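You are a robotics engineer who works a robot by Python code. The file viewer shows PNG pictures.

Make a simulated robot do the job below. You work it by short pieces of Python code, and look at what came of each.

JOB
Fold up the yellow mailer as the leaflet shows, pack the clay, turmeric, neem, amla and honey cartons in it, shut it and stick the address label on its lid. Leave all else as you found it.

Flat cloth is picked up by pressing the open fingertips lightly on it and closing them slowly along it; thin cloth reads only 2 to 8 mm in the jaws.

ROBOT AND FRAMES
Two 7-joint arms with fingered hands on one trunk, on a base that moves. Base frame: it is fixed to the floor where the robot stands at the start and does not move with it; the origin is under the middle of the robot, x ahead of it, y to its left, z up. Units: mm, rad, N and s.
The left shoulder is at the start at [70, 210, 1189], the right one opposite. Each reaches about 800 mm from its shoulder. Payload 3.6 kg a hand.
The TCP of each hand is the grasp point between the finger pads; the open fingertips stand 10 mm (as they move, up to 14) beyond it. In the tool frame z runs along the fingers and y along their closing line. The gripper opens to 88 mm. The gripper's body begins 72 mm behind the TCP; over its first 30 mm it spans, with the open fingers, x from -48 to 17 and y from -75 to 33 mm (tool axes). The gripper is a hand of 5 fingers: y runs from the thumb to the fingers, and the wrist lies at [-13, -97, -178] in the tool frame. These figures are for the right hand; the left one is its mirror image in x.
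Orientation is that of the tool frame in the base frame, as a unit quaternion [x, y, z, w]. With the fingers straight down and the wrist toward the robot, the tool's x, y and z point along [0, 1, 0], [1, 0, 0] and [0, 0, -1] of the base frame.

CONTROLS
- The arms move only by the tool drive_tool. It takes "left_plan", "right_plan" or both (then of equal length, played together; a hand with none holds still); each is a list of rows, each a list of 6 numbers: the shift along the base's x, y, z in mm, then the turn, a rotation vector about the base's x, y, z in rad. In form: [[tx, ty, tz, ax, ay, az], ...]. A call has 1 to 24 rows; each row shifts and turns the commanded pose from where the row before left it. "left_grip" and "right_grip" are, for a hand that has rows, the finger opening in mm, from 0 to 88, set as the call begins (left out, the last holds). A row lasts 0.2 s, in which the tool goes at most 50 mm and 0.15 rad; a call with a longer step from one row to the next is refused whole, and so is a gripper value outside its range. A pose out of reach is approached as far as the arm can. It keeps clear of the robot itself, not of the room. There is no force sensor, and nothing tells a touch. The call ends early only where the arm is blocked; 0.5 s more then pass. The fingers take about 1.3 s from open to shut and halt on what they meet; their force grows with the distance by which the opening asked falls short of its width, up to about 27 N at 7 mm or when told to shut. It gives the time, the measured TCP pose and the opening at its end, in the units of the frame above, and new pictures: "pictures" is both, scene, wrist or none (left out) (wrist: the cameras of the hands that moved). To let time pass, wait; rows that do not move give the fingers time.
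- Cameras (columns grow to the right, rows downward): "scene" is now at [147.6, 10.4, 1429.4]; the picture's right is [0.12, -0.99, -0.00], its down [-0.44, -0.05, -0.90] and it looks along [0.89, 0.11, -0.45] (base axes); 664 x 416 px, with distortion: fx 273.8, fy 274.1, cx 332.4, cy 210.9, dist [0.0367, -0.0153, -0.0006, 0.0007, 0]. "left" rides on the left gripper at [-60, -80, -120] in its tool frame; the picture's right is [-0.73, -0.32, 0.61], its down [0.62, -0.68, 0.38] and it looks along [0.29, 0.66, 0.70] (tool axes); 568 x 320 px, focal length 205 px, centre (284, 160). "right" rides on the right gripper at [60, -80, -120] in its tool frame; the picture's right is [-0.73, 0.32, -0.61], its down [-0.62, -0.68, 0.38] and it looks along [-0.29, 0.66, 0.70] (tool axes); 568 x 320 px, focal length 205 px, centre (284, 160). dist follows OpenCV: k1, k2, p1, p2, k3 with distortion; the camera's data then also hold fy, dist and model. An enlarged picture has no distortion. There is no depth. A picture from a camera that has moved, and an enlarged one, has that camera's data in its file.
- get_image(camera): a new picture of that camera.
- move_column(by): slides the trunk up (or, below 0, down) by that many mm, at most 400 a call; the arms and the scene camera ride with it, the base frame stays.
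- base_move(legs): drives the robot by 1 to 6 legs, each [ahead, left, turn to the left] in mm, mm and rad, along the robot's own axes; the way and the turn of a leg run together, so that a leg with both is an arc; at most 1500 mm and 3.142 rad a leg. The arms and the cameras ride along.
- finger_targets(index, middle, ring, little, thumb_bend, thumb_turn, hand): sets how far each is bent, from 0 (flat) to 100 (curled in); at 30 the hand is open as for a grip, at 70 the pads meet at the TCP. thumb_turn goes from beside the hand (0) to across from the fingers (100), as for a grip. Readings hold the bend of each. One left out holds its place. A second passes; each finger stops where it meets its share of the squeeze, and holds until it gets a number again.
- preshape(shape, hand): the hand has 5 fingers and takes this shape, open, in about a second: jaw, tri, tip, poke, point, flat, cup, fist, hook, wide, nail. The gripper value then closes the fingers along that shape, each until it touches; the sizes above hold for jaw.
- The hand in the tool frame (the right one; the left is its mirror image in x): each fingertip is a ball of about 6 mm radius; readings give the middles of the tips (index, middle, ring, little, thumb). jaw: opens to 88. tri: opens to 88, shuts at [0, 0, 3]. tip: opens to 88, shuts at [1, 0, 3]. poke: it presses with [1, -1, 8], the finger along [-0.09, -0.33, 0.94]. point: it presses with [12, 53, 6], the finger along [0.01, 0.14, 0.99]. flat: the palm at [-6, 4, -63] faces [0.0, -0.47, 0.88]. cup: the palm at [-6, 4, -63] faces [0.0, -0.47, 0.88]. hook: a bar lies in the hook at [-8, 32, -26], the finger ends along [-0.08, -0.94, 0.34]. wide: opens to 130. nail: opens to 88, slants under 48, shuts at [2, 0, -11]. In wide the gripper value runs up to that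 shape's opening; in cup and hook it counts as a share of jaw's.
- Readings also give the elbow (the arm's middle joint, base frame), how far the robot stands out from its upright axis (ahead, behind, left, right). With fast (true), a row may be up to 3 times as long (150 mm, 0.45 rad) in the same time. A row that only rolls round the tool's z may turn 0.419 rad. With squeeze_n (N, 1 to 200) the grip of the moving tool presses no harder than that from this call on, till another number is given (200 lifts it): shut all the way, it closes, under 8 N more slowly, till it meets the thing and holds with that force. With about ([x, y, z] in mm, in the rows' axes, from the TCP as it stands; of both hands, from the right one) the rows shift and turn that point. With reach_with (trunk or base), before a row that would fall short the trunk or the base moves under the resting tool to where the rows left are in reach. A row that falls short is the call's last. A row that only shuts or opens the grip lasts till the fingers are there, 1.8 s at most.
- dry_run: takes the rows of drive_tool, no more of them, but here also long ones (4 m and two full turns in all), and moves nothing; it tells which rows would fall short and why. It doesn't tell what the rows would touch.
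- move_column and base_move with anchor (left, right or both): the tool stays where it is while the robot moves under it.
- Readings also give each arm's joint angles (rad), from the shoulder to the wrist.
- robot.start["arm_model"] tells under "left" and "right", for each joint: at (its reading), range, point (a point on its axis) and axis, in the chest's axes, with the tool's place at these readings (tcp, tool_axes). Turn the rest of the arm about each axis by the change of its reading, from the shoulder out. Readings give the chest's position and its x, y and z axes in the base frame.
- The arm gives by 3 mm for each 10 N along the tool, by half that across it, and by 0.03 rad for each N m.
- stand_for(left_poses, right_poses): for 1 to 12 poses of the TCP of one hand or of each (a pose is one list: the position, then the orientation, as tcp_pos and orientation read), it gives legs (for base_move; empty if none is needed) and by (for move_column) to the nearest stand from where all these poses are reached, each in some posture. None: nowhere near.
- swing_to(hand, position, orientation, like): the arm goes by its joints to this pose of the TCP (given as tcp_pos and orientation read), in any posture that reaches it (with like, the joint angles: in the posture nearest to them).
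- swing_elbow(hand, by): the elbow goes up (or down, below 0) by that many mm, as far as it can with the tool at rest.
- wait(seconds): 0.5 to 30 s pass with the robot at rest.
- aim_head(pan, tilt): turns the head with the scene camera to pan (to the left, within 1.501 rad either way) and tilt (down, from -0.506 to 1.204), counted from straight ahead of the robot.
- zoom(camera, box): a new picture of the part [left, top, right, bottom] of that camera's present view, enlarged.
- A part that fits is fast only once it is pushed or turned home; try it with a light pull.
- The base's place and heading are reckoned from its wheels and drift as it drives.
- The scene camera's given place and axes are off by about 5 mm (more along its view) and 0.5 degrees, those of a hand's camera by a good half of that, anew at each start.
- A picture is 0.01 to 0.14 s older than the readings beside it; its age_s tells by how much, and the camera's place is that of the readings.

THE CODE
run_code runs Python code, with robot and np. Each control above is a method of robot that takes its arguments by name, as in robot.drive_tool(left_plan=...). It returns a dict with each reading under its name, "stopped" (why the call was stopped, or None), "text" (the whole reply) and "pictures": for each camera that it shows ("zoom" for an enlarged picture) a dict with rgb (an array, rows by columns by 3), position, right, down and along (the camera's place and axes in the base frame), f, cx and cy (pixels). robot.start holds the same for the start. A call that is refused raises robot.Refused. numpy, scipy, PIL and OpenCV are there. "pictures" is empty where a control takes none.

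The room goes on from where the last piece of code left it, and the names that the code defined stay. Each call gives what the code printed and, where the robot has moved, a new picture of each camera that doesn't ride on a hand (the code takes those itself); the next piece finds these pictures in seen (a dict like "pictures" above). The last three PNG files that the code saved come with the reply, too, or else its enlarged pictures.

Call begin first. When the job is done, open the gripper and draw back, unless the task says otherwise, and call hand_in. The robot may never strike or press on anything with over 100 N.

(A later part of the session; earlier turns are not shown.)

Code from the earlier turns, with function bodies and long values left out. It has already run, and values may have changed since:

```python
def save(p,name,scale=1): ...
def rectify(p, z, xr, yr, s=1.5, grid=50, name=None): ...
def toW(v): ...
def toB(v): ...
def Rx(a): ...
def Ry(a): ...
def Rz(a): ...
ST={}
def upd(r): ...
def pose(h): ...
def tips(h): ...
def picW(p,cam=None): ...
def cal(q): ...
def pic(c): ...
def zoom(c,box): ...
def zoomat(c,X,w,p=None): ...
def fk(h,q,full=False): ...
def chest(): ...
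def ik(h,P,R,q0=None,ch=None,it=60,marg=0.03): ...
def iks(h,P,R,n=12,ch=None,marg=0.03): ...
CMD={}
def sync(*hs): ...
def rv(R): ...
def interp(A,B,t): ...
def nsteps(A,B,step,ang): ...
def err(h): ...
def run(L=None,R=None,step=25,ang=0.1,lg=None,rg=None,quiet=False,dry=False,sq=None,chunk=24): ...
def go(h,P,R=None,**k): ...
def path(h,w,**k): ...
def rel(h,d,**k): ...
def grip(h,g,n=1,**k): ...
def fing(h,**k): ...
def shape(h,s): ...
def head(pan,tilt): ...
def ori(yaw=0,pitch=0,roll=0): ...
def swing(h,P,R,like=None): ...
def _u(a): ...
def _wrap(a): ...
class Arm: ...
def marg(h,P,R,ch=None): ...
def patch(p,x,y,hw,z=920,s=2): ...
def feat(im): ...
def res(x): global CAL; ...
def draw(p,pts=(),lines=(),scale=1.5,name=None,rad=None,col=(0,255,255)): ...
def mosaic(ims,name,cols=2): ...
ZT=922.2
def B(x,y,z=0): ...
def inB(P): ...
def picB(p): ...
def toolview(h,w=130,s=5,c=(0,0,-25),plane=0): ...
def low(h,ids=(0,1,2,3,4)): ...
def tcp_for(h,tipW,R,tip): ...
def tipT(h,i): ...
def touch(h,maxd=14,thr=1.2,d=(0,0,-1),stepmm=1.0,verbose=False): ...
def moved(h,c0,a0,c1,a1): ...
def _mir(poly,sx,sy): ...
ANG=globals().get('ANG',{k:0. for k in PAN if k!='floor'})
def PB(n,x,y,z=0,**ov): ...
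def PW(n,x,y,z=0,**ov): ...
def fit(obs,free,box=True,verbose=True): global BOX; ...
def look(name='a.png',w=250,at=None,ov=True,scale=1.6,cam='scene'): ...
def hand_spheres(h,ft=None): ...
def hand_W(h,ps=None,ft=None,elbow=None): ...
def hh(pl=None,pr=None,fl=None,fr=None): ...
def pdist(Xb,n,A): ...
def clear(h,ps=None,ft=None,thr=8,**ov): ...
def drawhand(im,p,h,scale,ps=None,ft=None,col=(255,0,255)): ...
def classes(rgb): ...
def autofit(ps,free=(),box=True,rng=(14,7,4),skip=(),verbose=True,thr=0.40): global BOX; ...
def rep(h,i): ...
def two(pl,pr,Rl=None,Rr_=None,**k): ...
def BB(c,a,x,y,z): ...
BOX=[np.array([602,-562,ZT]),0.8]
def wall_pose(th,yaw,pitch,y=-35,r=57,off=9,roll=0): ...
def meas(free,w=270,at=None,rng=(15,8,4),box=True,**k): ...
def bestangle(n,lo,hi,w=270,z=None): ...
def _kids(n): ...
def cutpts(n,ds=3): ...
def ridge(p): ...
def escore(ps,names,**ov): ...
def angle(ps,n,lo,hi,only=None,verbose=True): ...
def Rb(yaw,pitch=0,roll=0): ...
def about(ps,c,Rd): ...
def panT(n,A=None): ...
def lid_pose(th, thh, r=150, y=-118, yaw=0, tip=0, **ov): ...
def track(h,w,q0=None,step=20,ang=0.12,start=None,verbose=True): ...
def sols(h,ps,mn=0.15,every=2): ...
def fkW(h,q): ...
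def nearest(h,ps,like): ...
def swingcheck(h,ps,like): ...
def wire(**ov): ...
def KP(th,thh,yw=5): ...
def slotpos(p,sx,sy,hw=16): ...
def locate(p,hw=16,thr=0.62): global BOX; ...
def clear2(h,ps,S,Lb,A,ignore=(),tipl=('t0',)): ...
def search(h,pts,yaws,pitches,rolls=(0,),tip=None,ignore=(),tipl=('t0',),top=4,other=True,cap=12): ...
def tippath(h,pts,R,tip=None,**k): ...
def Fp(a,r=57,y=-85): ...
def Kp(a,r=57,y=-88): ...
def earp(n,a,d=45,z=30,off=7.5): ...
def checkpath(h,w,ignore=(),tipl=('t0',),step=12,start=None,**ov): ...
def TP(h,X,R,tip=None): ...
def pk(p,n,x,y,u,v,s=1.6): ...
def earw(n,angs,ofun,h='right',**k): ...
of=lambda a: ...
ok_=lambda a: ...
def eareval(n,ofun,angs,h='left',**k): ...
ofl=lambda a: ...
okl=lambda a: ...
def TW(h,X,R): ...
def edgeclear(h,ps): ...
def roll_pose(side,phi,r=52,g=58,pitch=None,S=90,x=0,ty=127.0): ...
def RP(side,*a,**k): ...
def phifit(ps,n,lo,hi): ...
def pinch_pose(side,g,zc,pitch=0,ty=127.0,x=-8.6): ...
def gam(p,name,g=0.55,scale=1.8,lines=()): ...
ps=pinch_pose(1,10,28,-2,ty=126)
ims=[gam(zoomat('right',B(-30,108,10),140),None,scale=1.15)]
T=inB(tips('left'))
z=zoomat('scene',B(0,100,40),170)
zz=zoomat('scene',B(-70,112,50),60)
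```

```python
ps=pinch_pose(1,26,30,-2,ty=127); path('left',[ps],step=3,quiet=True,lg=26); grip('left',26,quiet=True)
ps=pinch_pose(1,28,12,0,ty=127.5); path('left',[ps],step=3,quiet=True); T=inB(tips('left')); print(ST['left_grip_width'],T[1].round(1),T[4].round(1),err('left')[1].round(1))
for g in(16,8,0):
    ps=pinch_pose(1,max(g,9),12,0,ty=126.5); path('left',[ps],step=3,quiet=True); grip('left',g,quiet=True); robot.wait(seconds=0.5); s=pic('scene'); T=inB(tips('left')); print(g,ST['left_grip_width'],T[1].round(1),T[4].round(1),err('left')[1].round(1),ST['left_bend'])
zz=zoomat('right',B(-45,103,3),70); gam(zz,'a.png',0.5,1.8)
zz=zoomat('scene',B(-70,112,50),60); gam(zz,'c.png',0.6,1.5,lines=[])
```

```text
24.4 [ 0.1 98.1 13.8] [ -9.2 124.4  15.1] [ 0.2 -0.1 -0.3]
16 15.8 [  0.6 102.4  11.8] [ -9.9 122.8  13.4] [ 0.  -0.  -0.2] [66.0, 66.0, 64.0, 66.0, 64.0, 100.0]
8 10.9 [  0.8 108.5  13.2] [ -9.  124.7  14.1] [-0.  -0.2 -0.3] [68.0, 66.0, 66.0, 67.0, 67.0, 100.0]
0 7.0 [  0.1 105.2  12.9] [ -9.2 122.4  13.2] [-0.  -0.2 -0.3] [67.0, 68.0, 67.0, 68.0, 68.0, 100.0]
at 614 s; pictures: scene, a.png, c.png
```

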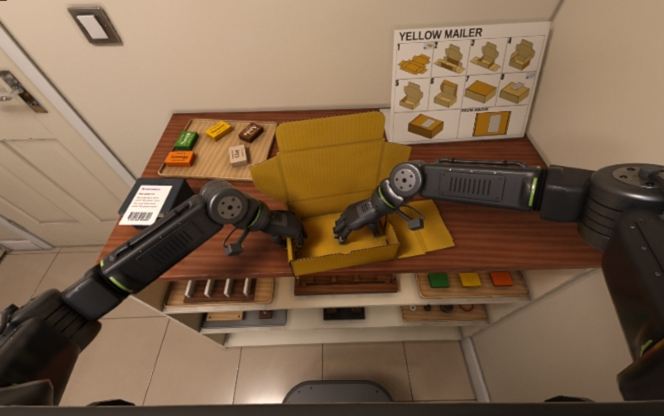

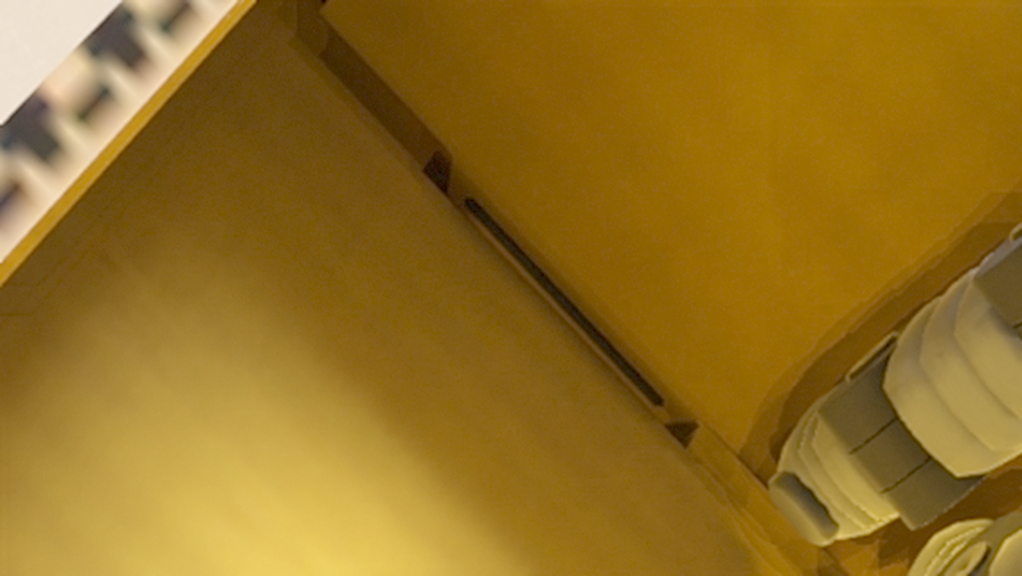

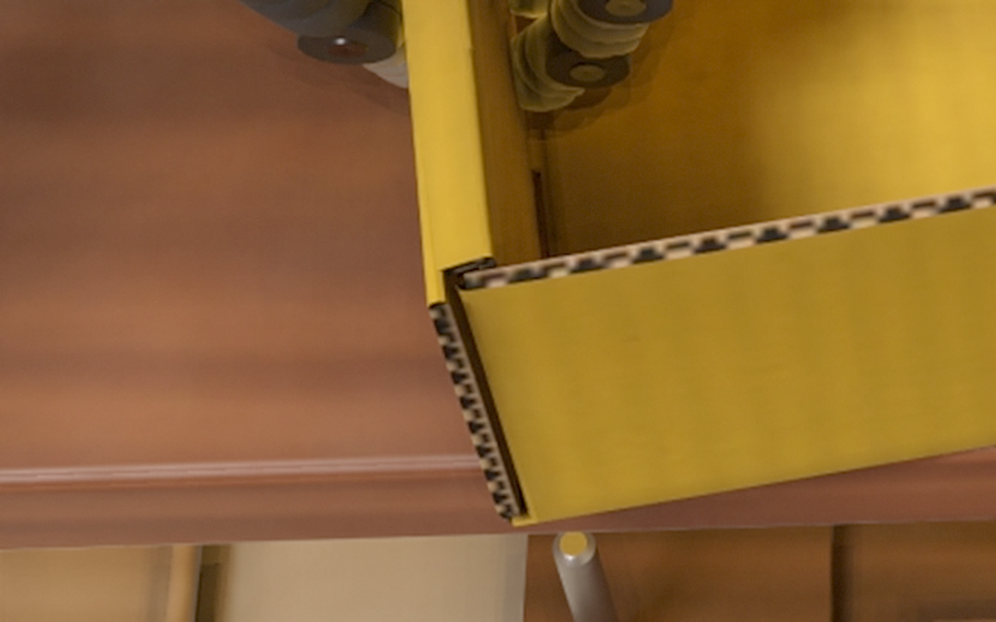

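```python
rel('left',[0,0,-4],step=2); T=inB(tips('left')); print(ST['left_grip_width'],T[1].round(1),T[4].round(1))
ims=[gam(zoomat('right',B(-45,103,3),70),None,0.5,1.15)]
grip('left',16,quiet=True); robot.wait(seconds=0.5); ims.append(gam(zoomat('right',B(-45,103,3),70),None,0.5,1.15)); T=inB(tips('left')); print(ST['left_grip_width'],T[1].round(1),T[4].round(1))
grip('left',40,quiet=True); robot.wait(seconds=1); ims.append(gam(zoomat('right',B(-45,103,3),70),None,0.5,1.15)); T=inB(tips('left')); print(ST['left_grip_width'],T[1].round(1),T[4].round(1))
ims.append(gam(zoomat('scene',B(-40,112,40),100),None,0.6,1))
mosaic(ims,'a.png')
```

```text
left at [ 559.7 -436.2  936.2] err [-1.   0.8  3. ] [-0.  -0.2 -0.5]
8.1 [ -1.1 106.6  11.8] [ -9.3 122.5  12.2]
17.0 [ -0.8 104.3   8.4] [ -9.6 127.5   9.6]
39.1 [-0.3 92.9  8.8] [ -8.2 143.7   8.3]
at 618 s; pictures: scene, a.png
```

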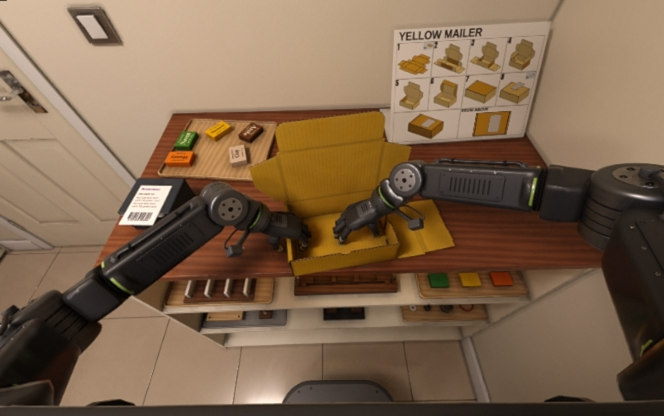

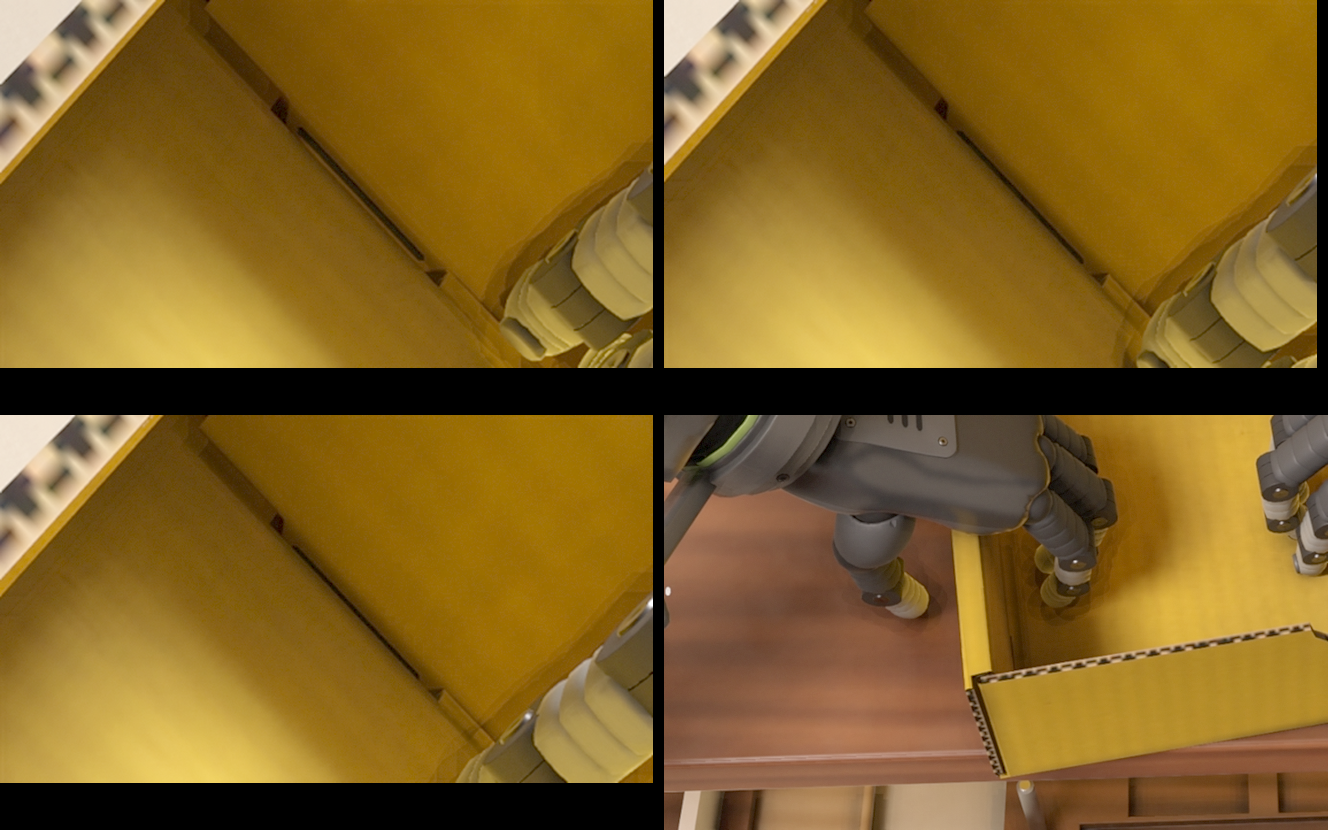

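```python
rel('left',[0,0,85],step=15); grip('left',0,quiet=True); robot.wait(seconds=0.5); s=pic('scene'); print(ST['left_fingertips'])
ims=[gam(zoomat('right',B(-45,103,3),70),None,0.5,1.15)]
RL=Rb(-90,0,0)
go('left',B(-8,110,92),RL,step=8)
for k in range(6):
    rel('left',[0,0,-2],quiet=True); print(inB(CMD['left'][0]).round(1),err('left')[0].round(1),err('left')[1].round(2),inB(tips('left')[1]).round(1))
    if abs(err('left')[1][0])>1.2: break
ims.append(gam(zoomat('right',B(-45,103,3),70),None,0.5,1.15)); ims.append(gam(zoomat('scene',B(-40,112,40),100),None,0.6,1))
rel('left',[0,0,25],step=8)
ims.append(gam(zoomat('right',B(-45,103,3),70),None,0.5,1.15))
mosaic(ims,'a.png')
```

```text
left at [ 561.1 -435.2 1018.9] err [0.4 1.8 0.7] [-0.  -0.2 -0. ]
[[-5.6, 1.2, 2.5], [9.1, 1.4, 2.6], [22.5, 3.1, -0.3], [36.1, 4.0, -9.3], [1.4, 1.1, 0.6]]
left at [ 561.6 -441.  1013.7] err [-0.6  1.7 -0.5] [-0.  -0.2 -0. ]
[ -8. 110.  90.] [0.2 1.5 0.5] [-0.01 -0.11 -0.04] [  3.1 110.9  87.2]
[ -8. 110.  88.] [-0.2  1.7 -0.5] [-0.01 -0.11 -0.04] [  2.8 111.1  84.2]
[ -8. 110.  86.] [-0.3  1.8 -0.6] [-0.01 -0.11 -0.04] [  0.2 110.7  82. ]
[ -8. 110.  84.] [-1.   1.1 -0.2] [-0.02 -0.23 -0.04] [ -0.7 110.1  80.4]
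[ -8. 110.  82.] [-1.4  2.1 -0.3] [-0.02 -0.23 -0.04] [ -0.9 111.2  78.3]
[ -8. 110.  80.] [0.3 1.2 0.6] [-0.13 -0.22 -0.04] [  1.5 109.7  77.5]
left at [ 561.5 -441.5 1027. ] err [-0.8  1.2 -0.2] [-0.  -0.2 -0. ]
at 630 s; pictures: scene, a.png
```

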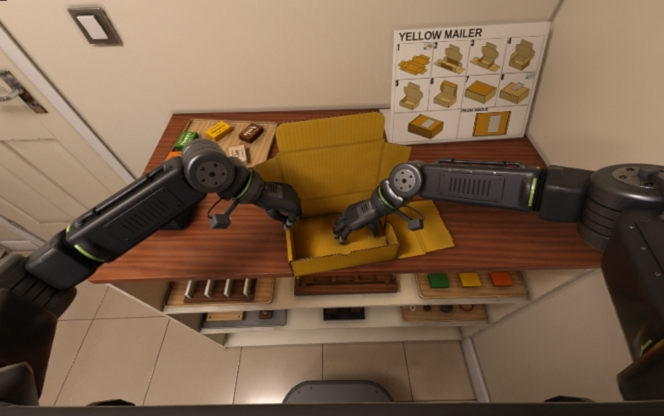

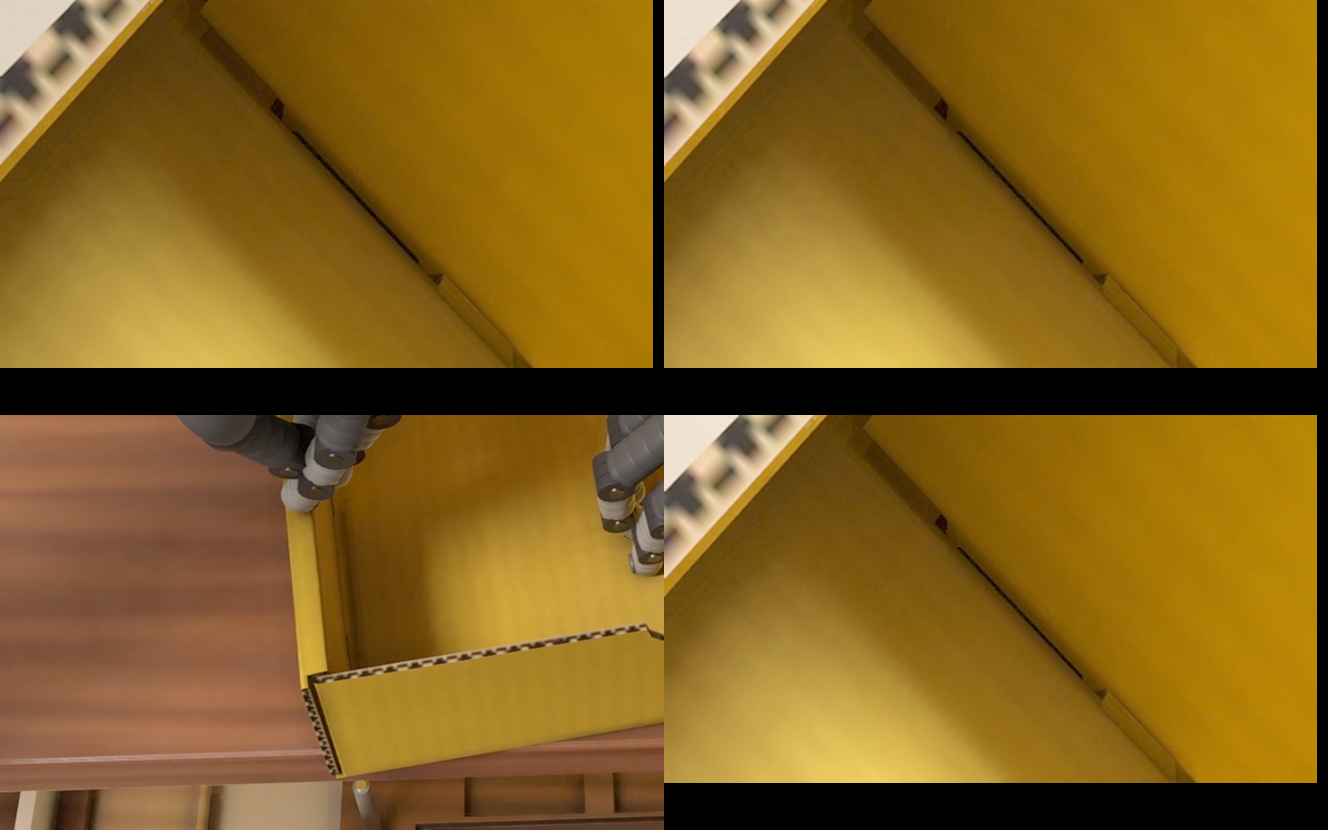

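```python
go('left',B(-8,116,90),RL,step=8)
for k in range(8):
    rel('left',[0,0,-2],quiet=True); print(inB(CMD['left'][0]).round(1),err('left')[0].round(1),err('left')[1].round(2),inB(tips('left')[1]).round(1))
    if abs(err('left')[1][0])>1.0: break
ims=[gam(zoomat('right',B(-45,103,3),70),None,0.5,1.15),gam(zoomat('scene',B(-40,112,40),100),None,0.6,1)]
rel('left',[0,0,35],step=8)
ims+=[gam(zoomat('right',B(-45,103,3),70),None,0.5,1.15),gam(zoomat('scene',B(-40,112,40),100),None,0.6,1,lines=wire())]
mosaic(ims,'a.png')
```

```text
left at [ 561.9 -435.5 1012.8] err [0.7 1.3 0.6] [-0.  -0.2 -0. ]
[ -8. 116.  88.] [-0.2  0.2  0.1] [-0.02 -0.23 -0.04] [  0.9 120.2  88. ]
[ -8. 116.  86.] [ 0.6  1.2 -0.7] [-0.02 -0.23 -0.04] [  0.8 123.3  85.8]
[ -8. 116.  84.] [-0.7  1.4  0.1] [-0.02 -0.23 -0.04] [ -0.4 123.7  84.6]
[ -8. 116.  82.] [-0.5  0.5  1.1] [-0.02 -0.23 -0.04] [ -0.4 122.8  83.6]
[ -8. 116.  80.] [0.2 0.6 1.1] [-0.02 -0.23 -0.04] [  0.3 122.7  81.6]
[ -8. 116.  78.] [-0.   0.5  0.5] [-0.02 -0.23 -0.04] [  0.  122.7  79. ]
[ -8. 116.  76.] [-0.   0.5  2.9] [-0.14 -0.33 -0.04] [  0.  122.7  79.4]
[ -8. 116.  74.] [ 0.9 -0.6  4.2] [-0.15 -0.45 -0.04] [  0.8 121.5  78.7]
left at [ 559.5 -436.2 1030.2] err [-1.7  0.6 -1. ] [-0.  -0.2 -0.2]
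at 639 s; pictures: scene, a.png
```

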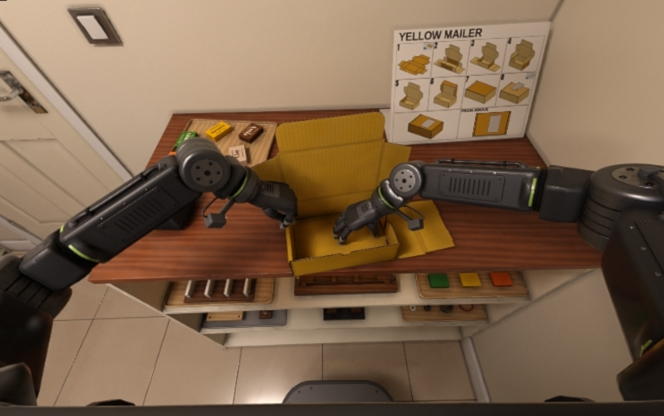

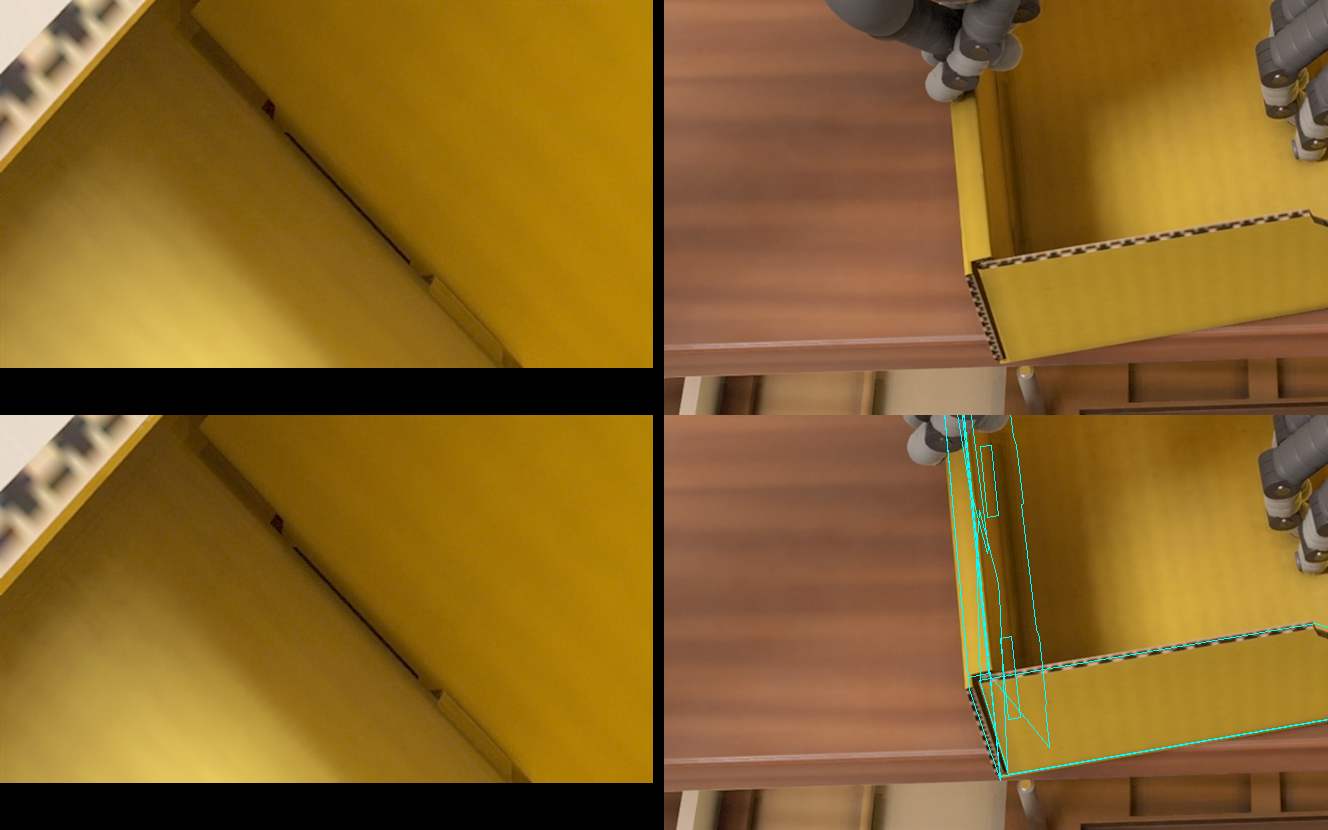

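```python
ANG.update(SL=90,PL=89,IL=89)
grip('left',34,quiet=True)
go('right',B(-15,-45,22),step=6); w=[(B(-20,-40,125),CMD['right'][1]),(B(-50,-250,150),Rb(65,5,0))]; checkpath('right',w); path('right',w,step=22)
z=zoomat('scene',B(30,0,90),400); autofit(z,['K'],rng=(10,5),skip=('F','FL','FR','KR','KL','SL','PL','IL'))
go('left',B(-8,115.5,100),Rb(-90,0,0),step=10); go('left',B(-8,115.5,38),step=12); grip('left',0,sq=15); print(ST['left_grip_width'])
c0,a0=BOX[0].copy(),BOX[1]; c1,a1=np.array([580,-555.]),-6.5
w=[moved('left',c0,a0,(c0[:2]+c1)/2,(a0+a1)/2),moved('left',c0,a0,c1,a1)]; track('left',w)
path('left',w,step=6,ang=0.03); BOX=[np.r_[c1,ZT],a1]
z=zoomat('scene',B(30,0,90),400); autofit(z,['K'],rng=(20,10,5),skip=('F','FL','FR','KR','KL','SL','PL','IL')); draw(z,lines=wire(),scale=1.6,name='a.png')
```

```text
right at [ 583.6 -599.3  943.2] err [ 2.3 -2.5 -1. ] [ 0.2 -0.  -0.2]
    ((13.1, 'FR', 'thumb'), 49, 0.61)
    ((51.4, 'lid', 'palm'), 61, 0.55)
right at [ 584.1 -805.3 1071.7] err [ 2.8 -0.7 -0.5] [ 0.3  0.1 -0.1]
BOX [ 588.5 -550.1  922.2] 9.85 {'K': 88.9} n 170 med 0.41
left at [ 560.4 -437.1 1022.5] err [-0.4  0.5  0.3] [ 0.1 -0.1  0.1]
left at [ 560.9 -436.6  960.1] err [ 0.1  1.1 -0.1] [ 0.1 -0.   0.1]
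left at [ 560.6 -436.8  960.2] err [-0.2  0.9  0. ] [ 0.  -0.   0.1]
2.8
   [ 573. -437.  960.] marg 0.29 jump 0.10 [ 0.76  0.75 -1.03  1.77  1.45 -1.12 -0.8 ]
   [ 585. -439.  960.] marg 0.27 jump 0.10 [ 0.88  0.72 -1.14  1.65  1.59 -1.15 -0.98]
left at [ 585.5 -438.9  961.4] err [0.4 0.5 1.2] [-0.1  0.1  0. ]
BOX [ 594.7 -551.4  922.2] 1.5 {'K': 88.7} n 187 med 0.42
at 653 s; pictures: scene, a.png
```

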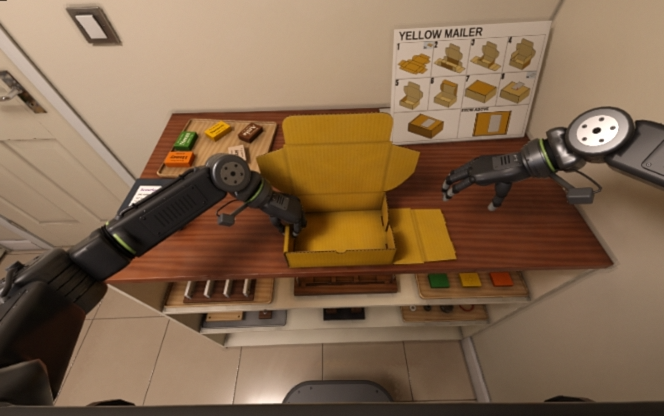

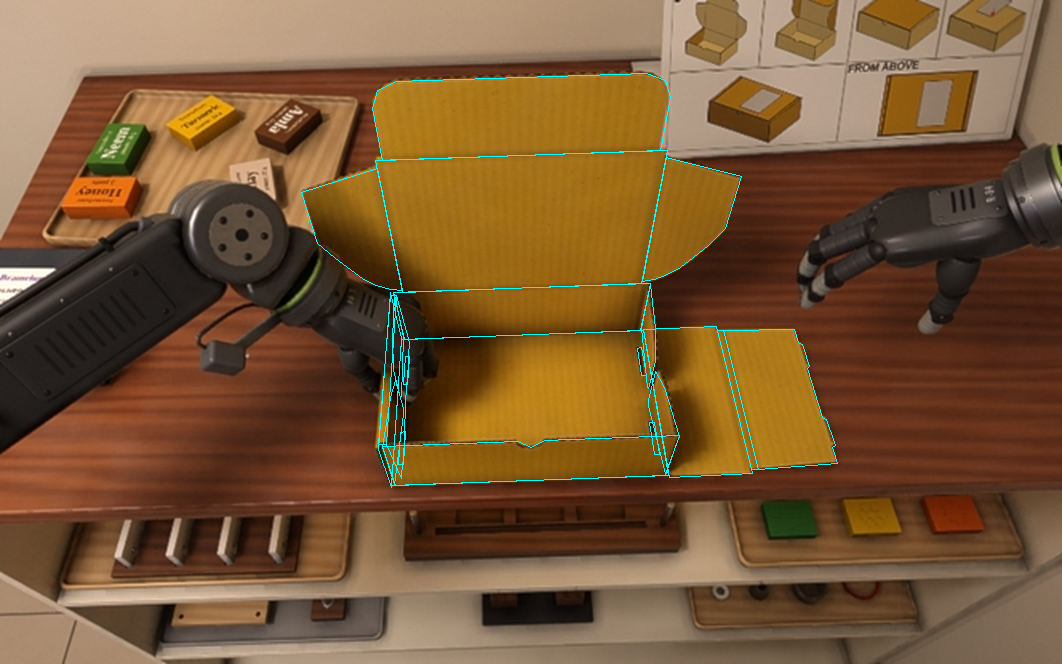

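```python
shape('right','poke'); robot.wait(seconds=0.5); s=pic('scene'); tr=tipT('right',0); print(tr)
Rr=ori(20,5,0)
w=[TP('right',(60,-245,90),Rr),TP('right',(88,-238,40),Rr),TP('right',(88,-238,10),Rr)]; checkpath('right',w); path('right',w,step=20)
path('right',[TP('right',(88,-238,4.5),Rr)],step=3); print(inB(tips('right')[0]))
rel('right',[-9-50,-3,0],step=6)
BOX=[BOX[0]+[-17,0,0],-6.]
z=zoomat('scene',B(30,-30,90),400); autofit(z,['K'],rng=(20,10,5),skip=('F','FL','FR','KR','KL','SL','PL','IL')); draw(z,lines=wire(),scale=1.6,name='a.png'); print(B(-71,-265),B(-72,-240))
```

```text
[2.1 2.8 3. ]
    ((54.2, 'DR', 'palm'), 294, 0.6)
    ((35.5, 'table', 't0'), 271, 0.65)
    ((5.5, 'table', 't0'), 267, 0.83)
right at [ 688.1 -789.9  932.3] err [ 1.4  0.2 -2.6] [-0.  -0.1 -0. ]
right at [ 688.9 -789.6  927.4] err [ 0.6  0.1 -2.5] [-0.  -0.1 -0. ]
[  87.509 -239.448    2.383]
right at [ 630.  -791.6  930.1] err [0.8 1.1 0.2] [-0.  -0.1 -0. ]
BOX [ 583.4 -551.1  922.2] -5.83 {'K': 88.7} n 170 med 0.56
[ 485.855 -807.56   922.2  ] [ 487.398 -782.587  922.2  ]
at 662 s; pictures: scene, a.png
```

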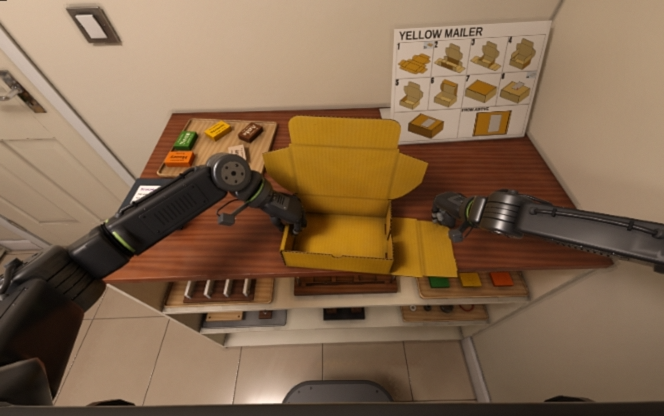

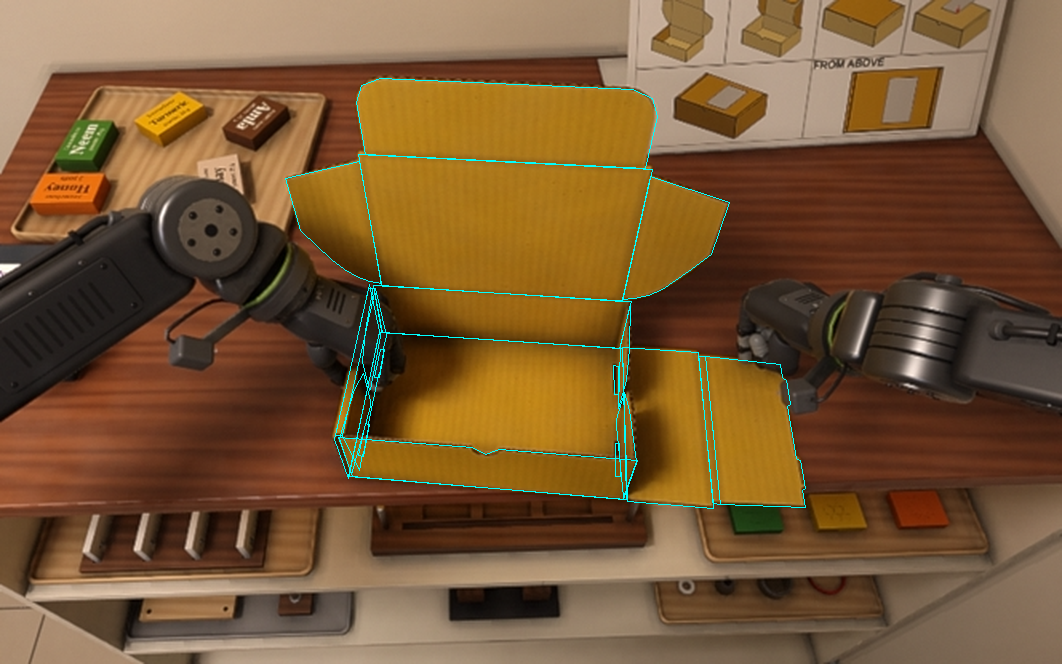

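```python
rel('right',[4,0,70],step=15)
grip('left',36,quiet=True,sq=200); rel('left',[0,0,75],step=15); grip('left',76,quiet=True)
RL=Rb(-90,-1,0)
w=[(B(-15,42,118),RL),(B(-15,42,12),RL)]; checkpath('left',w); path('left',w,step=15); go('left',B(-15,42,2),step=3); print(low('left'),inB(tips('left')).round())
go('right',[560,-850,1090],ori(48,15,0),step=25)
shape('right','point'); fing('right',index=3); robot.wait(seconds=0.7); s=pic('scene'); print(ST['right_fingertips'],ST['right_joint angles'],toW(ST['right_elbow']))
z=zoomat('scene',B(30,-30,90),400); autofit(z,['K'],rng=(10,5),skip=('F','FL','FR','KR','KL','SL','PL','IL'))
z=zoomat('scene',B(-60,-220,0),110); rectify(z,920.7,(440,560),(-880,-700),4,10,'a.png')
Rr=ori(45,22,0)
w=[TW('right',(490,-805,1020),ori(48,18,0)),TW('right',(460,-816,965),Rr),TW('right',(460,-818,899),Rr),TW('right',(494,-786,899),Rr)]
track('right',w); sols('right',w[1],0.2,3)
```

```text
right at [ 635.1 -791.6  998.2] err [ 1.8  1.1 -1.7] [-0.  -0.1 -0. ]
left at [ 586.5 -437.5 1035.4] err [1.4 1.8 0.2] [0.1 0.1 0.2]
    ((35.1, 'SL', 't4'), 188, 0.61)
    ((1.3, 'floor', 't0'), 191, 0.64)
left at [ 574.3 -506.5  934.2] err [1.6 1.3 0. ] [-0.2 -0.1 -0.2]
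left at [ 572.7 -509.1  932.3] err [-0.  -1.3  8.1] [-1.3 -0.4 -0.3]
[ 2.1  3.   4.5 18.7  1. ] [[-21.  -3.   8.]
 [ -6.  -2.   9.]
 [  9.  -4.  11.]
 [ 21.  -3.  25.]
 [-15.  86.   7.]]
right at [ 561.2 -848.4 1088.9] err [ 1.2  1.6 -1.1] [-0.1  0.1 -0.4]
[[8.1, 67.5, -8.1], [-7.6, -6.2, -47.2], [-21.6, -8.5, -53.9], [-31.4, -7.8, -56.4], [14.7, 26.3, -22.3]] [1.459, 1.616, -1.707, 2.063, 2.033, -0.553, -0.742] [  207.069 -1056.71   1304.1  ]
BOX [ 603.  -553.7  922.2] 3.73 {'K': 88.6} n 56 med 0.42
   [ 455. -856.  991.] marg 0.35 jump 0.15 [ 1.53  1.83 -2.21  2.16  2.45 -0.33 -1.51]
   [ 424. -864.  932.] marg 0.07 jump 2.16 [ 1.05  1.7  -2.1   2.04  0.61  0.4   0.26]
   [ 424. -866.  866.] marg 0.22 jump 0.94 [ 0.55  1.49 -1.74  1.82  0.85  0.53  0.02]
   [ 458. -834.  866.] marg 0.66 jump 0.11 [ 0.77  1.4  -1.9   1.85  1.    0.44 -0.08]
   [-0.92  1.93 -0.43  2.04  1.27  0.76 -0.21] 0.23 [  285. -1043.  1345.]
   [-0.46  1.74 -0.73  2.04  1.02  0.55 -0.06] 0.48 [  227. -1057.  1328.]
   [ 1.15  1.7  -2.18  2.04  0.58  0.39  0.29] 0.38 [  171. -1058.  1300.]
   [-0.91  0.8   0.43  2.04 -1.21  0.7   1.77] 0.24 [  47. -979. 1161.]
   [-0.78  0.6   0.49  2.04 -1.4   0.92  1.85] 0.37 [  39. -936. 1117.]
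   [-0.66  0.42  0.58  2.04 -1.54  1.15  1.88] 0.27 [  45. -889. 1076.]
   [-0.87  0.73  0.45  2.04  1.86 -0.77 -1.33] 0.28 [  43. -966. 1146.]
   [-0.74  0.54  0.52  2.04  1.69 -1.   -1.27] 0.41 [  39. -921. 1103.]
at 679 s; pictures: scene, a.png
```

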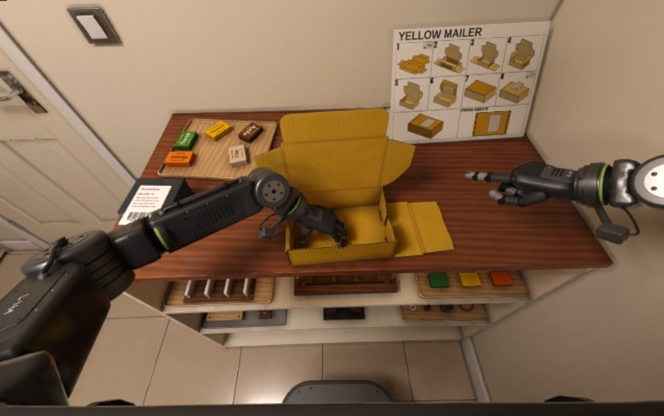

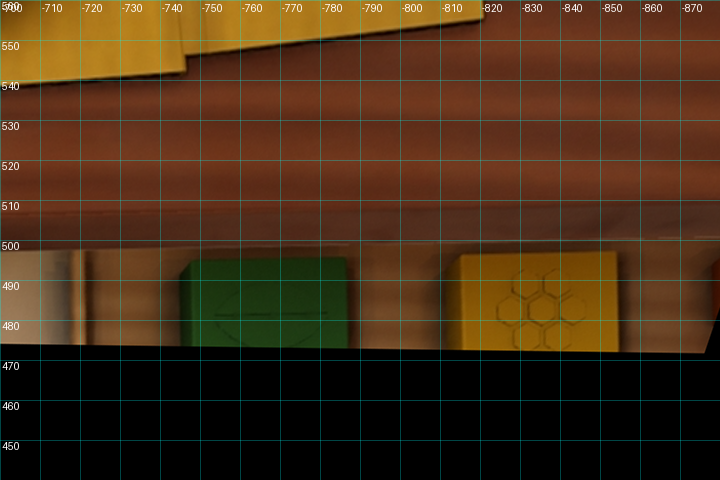

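```python
z=zoomat('scene',B(30,-30,90),400); autofit(z,['K'],rng=(25,12,6,4),skip=('F','FL','FR','KR','KL','SL','PL','IL')); draw(z,lines=wire(),scale=1.6,name='a.png')
print(inB(tips('left')).round(),clear('left')); draw(pic('left'),lines=wire(),scale=1.8,name='b.png')
```

```text
BOX [ 603.8 -550.6  922.2] 4.59 {'K': 88.9} n 173 med 0.36
[[-40.   2.   7.]
 [-26.  -0.   9.]
 [-13.  -4.  10.]
 [ -0.  -6.  24.]
 [-19.  85.   8.]] {'floor': (1.3, 't0'), 'table': (2.8, 't0')}
at 679 s; pictures: a.png, b.png
```

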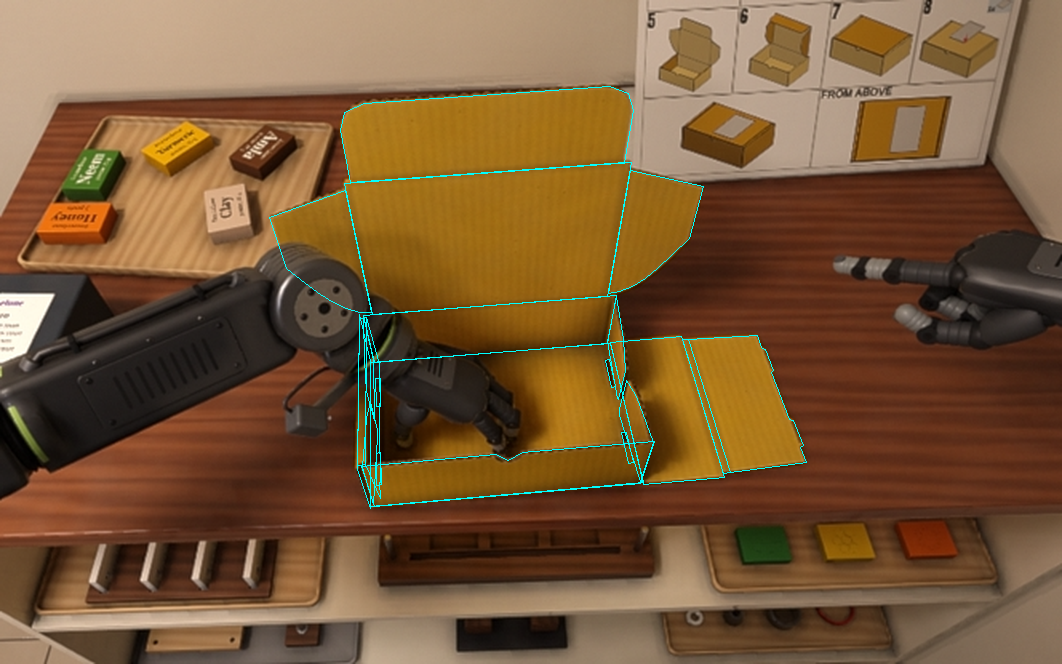

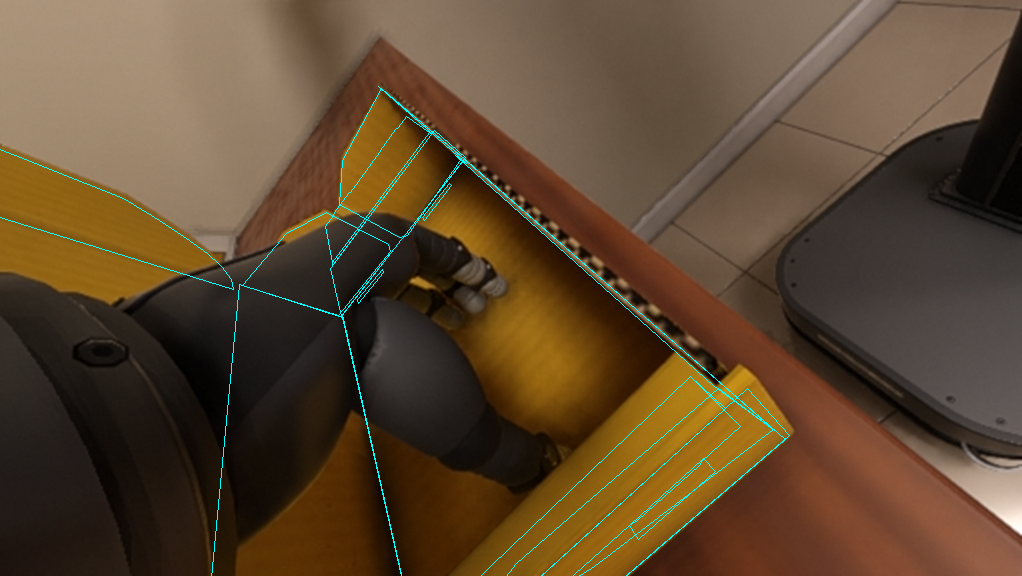

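```python
rel('left',[0,0,20],step=6)
shape('right','poke'); robot.wait(seconds=0.5); s=pic('scene')
Rr=ori(25,5,0)
w=[TP('right',(60,-245,100),Rr),TP('right',(88,-238,40),Rr),TP('right',(88,-238,10),Rr)]; checkpath('right',w); path('right',w,step=20)
path('right',[TP('right',(88,-238,5.5),Rr)],step=3); print(inB(tips('right')[0]))
rel('right',[-9-68,-4,0],step=6)
BOX=[BOX[0]+[-22,0,0],-6.]
z=zoomat('scene',B(30,-30,90),400); autofit(z,['K'],rng=(25,12,5),skip=('F','FL','FR','KR','KL','SL','PL','IL')); draw(z,lines=wire(),scale=1.6,name='a.png'); print(B(-71,-265),B(-72,-240))
```

```text
left at [ 573.4 -507.6  945.1] err [0.7 0.3 0.9] [-0.  -0.2 -0.2]
    ((52.9, 'DR', 'palm'), 240, 0.46)
    ((35.5, 'table', 't0'), 206, 0.75)
    ((5.5, 'table', 't0'), 194, 0.91)
right at [ 710.1 -782.6  932.9] err [ 1.4  0.3 -2.4] [ 0.1 -0.  -0.1]
right at [ 716.8 -781.5  928. ] err [ 2.2  1.  -0.6] [ 0.2  0.  -0.1]
[  90.28  -237.157    4.949]
right at [ 639.1 -786.   928.7] err [1.4 0.5 0.1] [ 0.1 -0.2 -0.1]
BOX [ 586.7 -542.2  922.2] -5.15 {'K': 88.7} n 169 med 0.43
[ 492.227 -799.777  922.2  ] [ 493.476 -774.788  922.2  ]
at 690 s; pictures: scene, a.png
```

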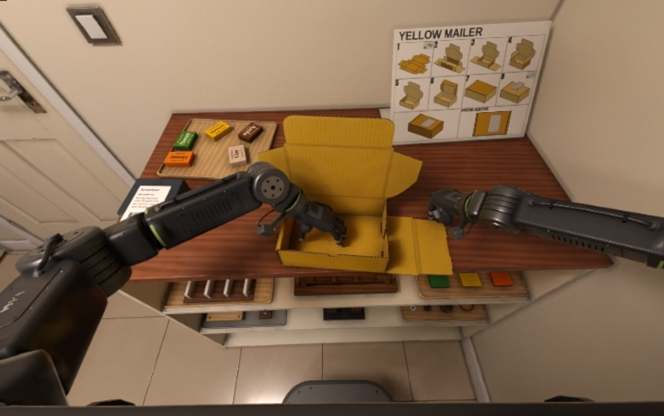

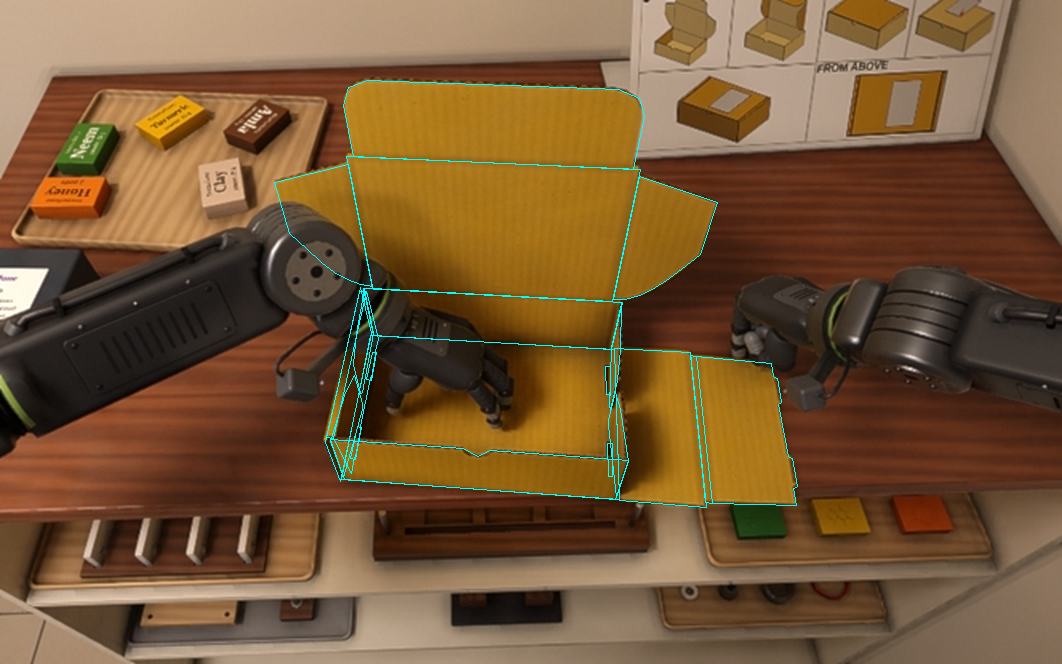

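```python
rel('right',[-10,0,0],step=4)
z=zoomat('scene',B(30,-30,90),400); autofit(z,['K'],rng=(10,5),skip=('F','FL','FR','KR','KL','SL','PL','IL'))
RL=Rb(-90,-1,0); go('left',B(-15,42,18),RL,step=6); go('left',B(-15,42,3),step=3); print(low('left'),inB(tips('left')).round())
rel('right',[6,0,70],step=15); go('right',[540,-850,1120],ori(45,15,0),step=25)
shape('right','point'); fing('right',index=3); robot.wait(seconds=0.7); s=pic('scene'); print(ST['right_fingertips'],ST['right_joint angles'],toW(ST['right_elbow']))
z=zoomat('scene',B(30,-30,90),400); autofit(z,['K'],rng=(10,5),skip=('F','FL','FR','KR','KL','SL','PL','IL')); print(B(-71,-265),B(-72,-240))
q1=swingcheck('right',CMD['right'],[-0.29,0.95,0.53,2.21,1.57,-1.22,-0.47])
```

```text
right at [ 628.1 -786.9  927.8] err [ 0.5 -0.4 -0.8] [ 0.2 -0.1 -0.2]
BOX [ 583.1 -540.1  922.2] -7.33 {'K': 88.7} n 167 med 0.44
left at [ 575.  -496.   940.4] err [1.4 0.5 0.2] [-0.2 -0.1  0.3]
left at [ 574.5 -497.3  932.3] err [ 1.  -0.7  7.1] [-1.1 -0.2  0.2]
[ 1.   2.9  4.3 18.3  2.3] [[-19.  -3.   7.]
 [ -5.  -2.   9.]
 [ 10.  -3.  10.]
 [ 23.  -2.  24.]
 [-14.  87.   8.]]
right at [ 634.9 -786.4  997. ] err [ 1.3  0.1 -1.6] [ 0.1 -0.  -0.2]
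right at [ 542.3 -848.9 1119.4] err [ 2.3  1.1 -0.6] [-0.1 -0.3 -0.2]
[[9.1, 76.7, -16.1], [-7.9, -6.5, -48.5], [-20.6, -7.9, -52.3], [-31.0, -7.3, -54.9], [14.4, 25.9, -21.4]] [1.475, 1.714, -1.639, 2.168, 1.955, -0.595, -0.599] [  178.451 -1058.47   1310.2  ]
BOX [ 583.  -540.3  922.2] -7.41 {'K': 88.7} n 176 med 0.53
[ 478.411 -793.96   922.2  ] [ 480.643 -769.04   922.2  ]
[-0.21  1.02  0.43  2.15  1.58 -1.17 -0.46] marg 0.24 bbox [  131. -1103.  1111.] [ 599. -687. 1357.] other 222 {}
at 702 s; pictures: scene, 807_zoom.png, 817_zoom.png
```

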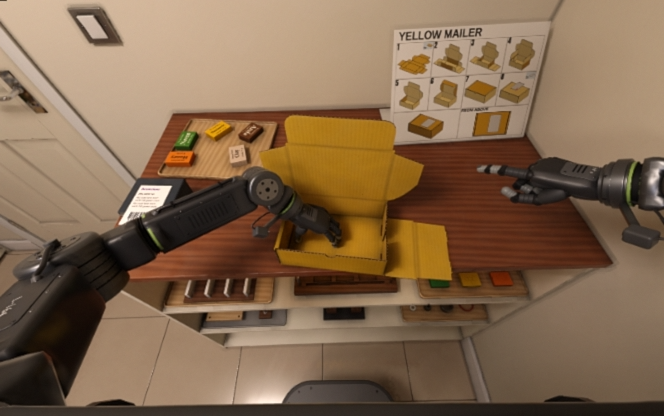

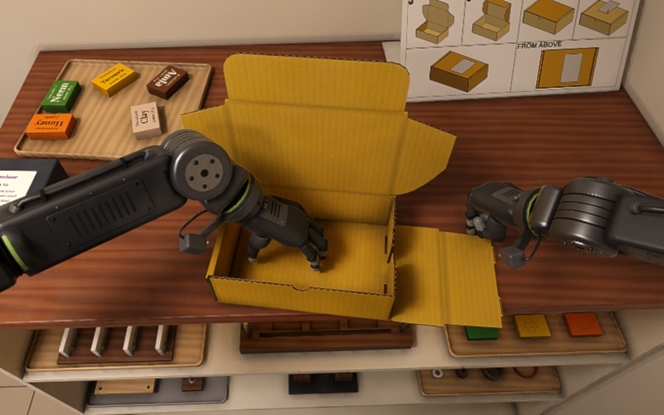

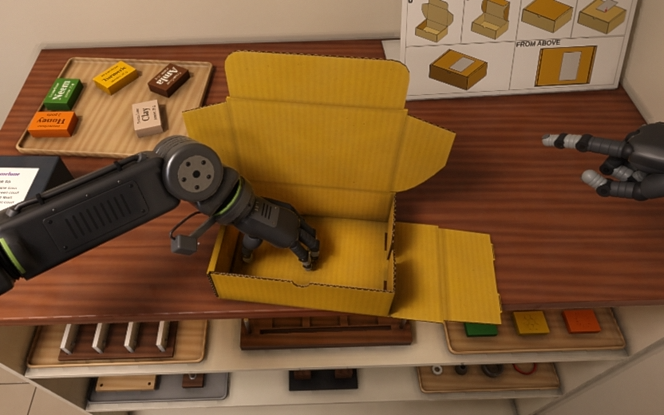

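```python
r=swing('right',*CMD['right'],like=q1); print(r['right_joint angles'])
Rr=ori(47,22,0)
w=[TW('right',(485,-795,1020),ori(50,18,0)),TW('right',(455,-804,965),Rr),TW('right',(455,-806,899),Rr),TW('right',(492,-772,899),Rr)]
track('right',w); cur=CMD['right']
for p_ in w:
    print(min(edgeclear('right',interp(cur,p_,t)) for t in np.linspace(0,1,8)),clear('right',p_)); cur=p_
path('right',w[:3],step=15,ang=0.08); path('right',w[3:],step=8); print(tips('right')[0],inB(tips('right')[0]))
ims=[draw(zoomat('scene',B(-60,-220,0),150),lines=wire(),scale=1)]
arc=[(0,-61,55,22),(12,-61,55,22),(25,-54,60,21),(40,-42,66,20),(55,-28,75,17),(70,-15,82,14),(85,-8,85,12),(92,-8,85,12)]
w2=[TP('right',PB('IR',x,-243,-10,SR=a),Rb(yw,pi,0)) for a,x,yw,pi in arc]; track('right',w2)
path('right',w2[:4],step=9,ang=0.06); print(ST['right_joint angles'],err('left'),tipT('right',0))
ANG['SR']=40; z=zoomat('scene',B(0,-150,40),220); angle(z,'SR',15,60,only=['SR']); angle(z,'PR',-10,30,only=['IR']); ims.append(draw(z,lines=wire(),scale=1)); mosaic(ims,'a.png')
```

```text
right swung None (array([-0.193, -0.564,  0.6  ]), array([-0.102, -0.184, -0.145]))
[-0.246, 1.026, 0.45, 2.173, 1.58, -1.154, -0.45]
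   [ 448. -855.  979.] marg 0.32 jump 0.10 [-0.77  0.83  0.5   2.12  1.73 -0.9  -1.07]
   [ 417. -860.  919.] marg 0.38 jump 0.07 [-0.76  0.58  0.47  2.    1.75 -0.96 -1.35]
   [ 417. -862.  853.] marg 0.40 jump 0.06 [-0.68  0.61  0.3   1.77  1.85 -0.87 -1.58]
   [ 454. -828.  853.] marg 0.51 jump 0.05 [-0.56  0.6   0.19  1.79  1.71 -0.82 -1.43]
(91.7, 'f2') {}
(61.7, 't0') {}
(45.2, 't0') {}
(7.7, 't0') {'IR': (-2.4, 'f0')}
right at [ 415.9 -859.5  852.8] err [-1.1  2.1  0. ] [ 0.2 -0.   0.1]
right at [ 453.  -826.5  852.9] err [-1.   1.1  0.1] [ 0.2 -0.   0.1]
[ 490.826 -770.956  899.334] [ -61.655 -240.587  -22.866]
   [ 454. -829.  866.] marg 0.40 jump 0.04 [-0.53  0.44  0.33  1.84  1.56 -1.01 -1.38]
   [ 454. -829.  892.] marg 0.36 jump 0.05 [-0.54  0.43  0.38  1.93  1.53 -1.06 -1.3 ]
   [ 466. -827.  921.] marg 0.34 jump 0.07 [-0.51  0.56  0.34  1.96  1.57 -1.08 -1.22]
   [ 486. -817.  951.] marg 0.32 jump 0.07 [-0.42  0.7   0.26  1.98  1.62 -1.1  -1.15]
   [ 512. -802.  978.] marg 0.30 jump 0.08 [-0.22  0.9   0.06  1.94  1.7  -1.11 -1.1 ]
   [ 537. -780.  999.] marg 0.28 jump 0.16 [ 0.07  1.   -0.21  1.9   1.74 -1.13 -1.05]
   [ 551. -752. 1011.] marg 0.29 jump 0.14 [ 0.29  1.   -0.42  1.9   1.71 -1.13 -0.97]
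   [ 553. -737. 1013.] marg 0.29 jump 0.05 [ 0.32  0.98 -0.46  1.92  1.67 -1.12 -0.92]
right at [ 485.5 -817.6  949.7] err [-0.5 -0.7 -1. ] [-0.   0.4 -0.2]
[-0.401, 0.63, 0.307, 1.988, 1.567, -1.176, -1.138] (array([ 2.158, -1.34 ,  7.   ]), array([-1.318, -0.271,  0.301])) [  6.9  78.4 -17.4]
SR 34.0 score 0.14 med 0.06
PR 11.0 score 0.11 med 0.03
at 715 s; pictures: scene, a.png
```

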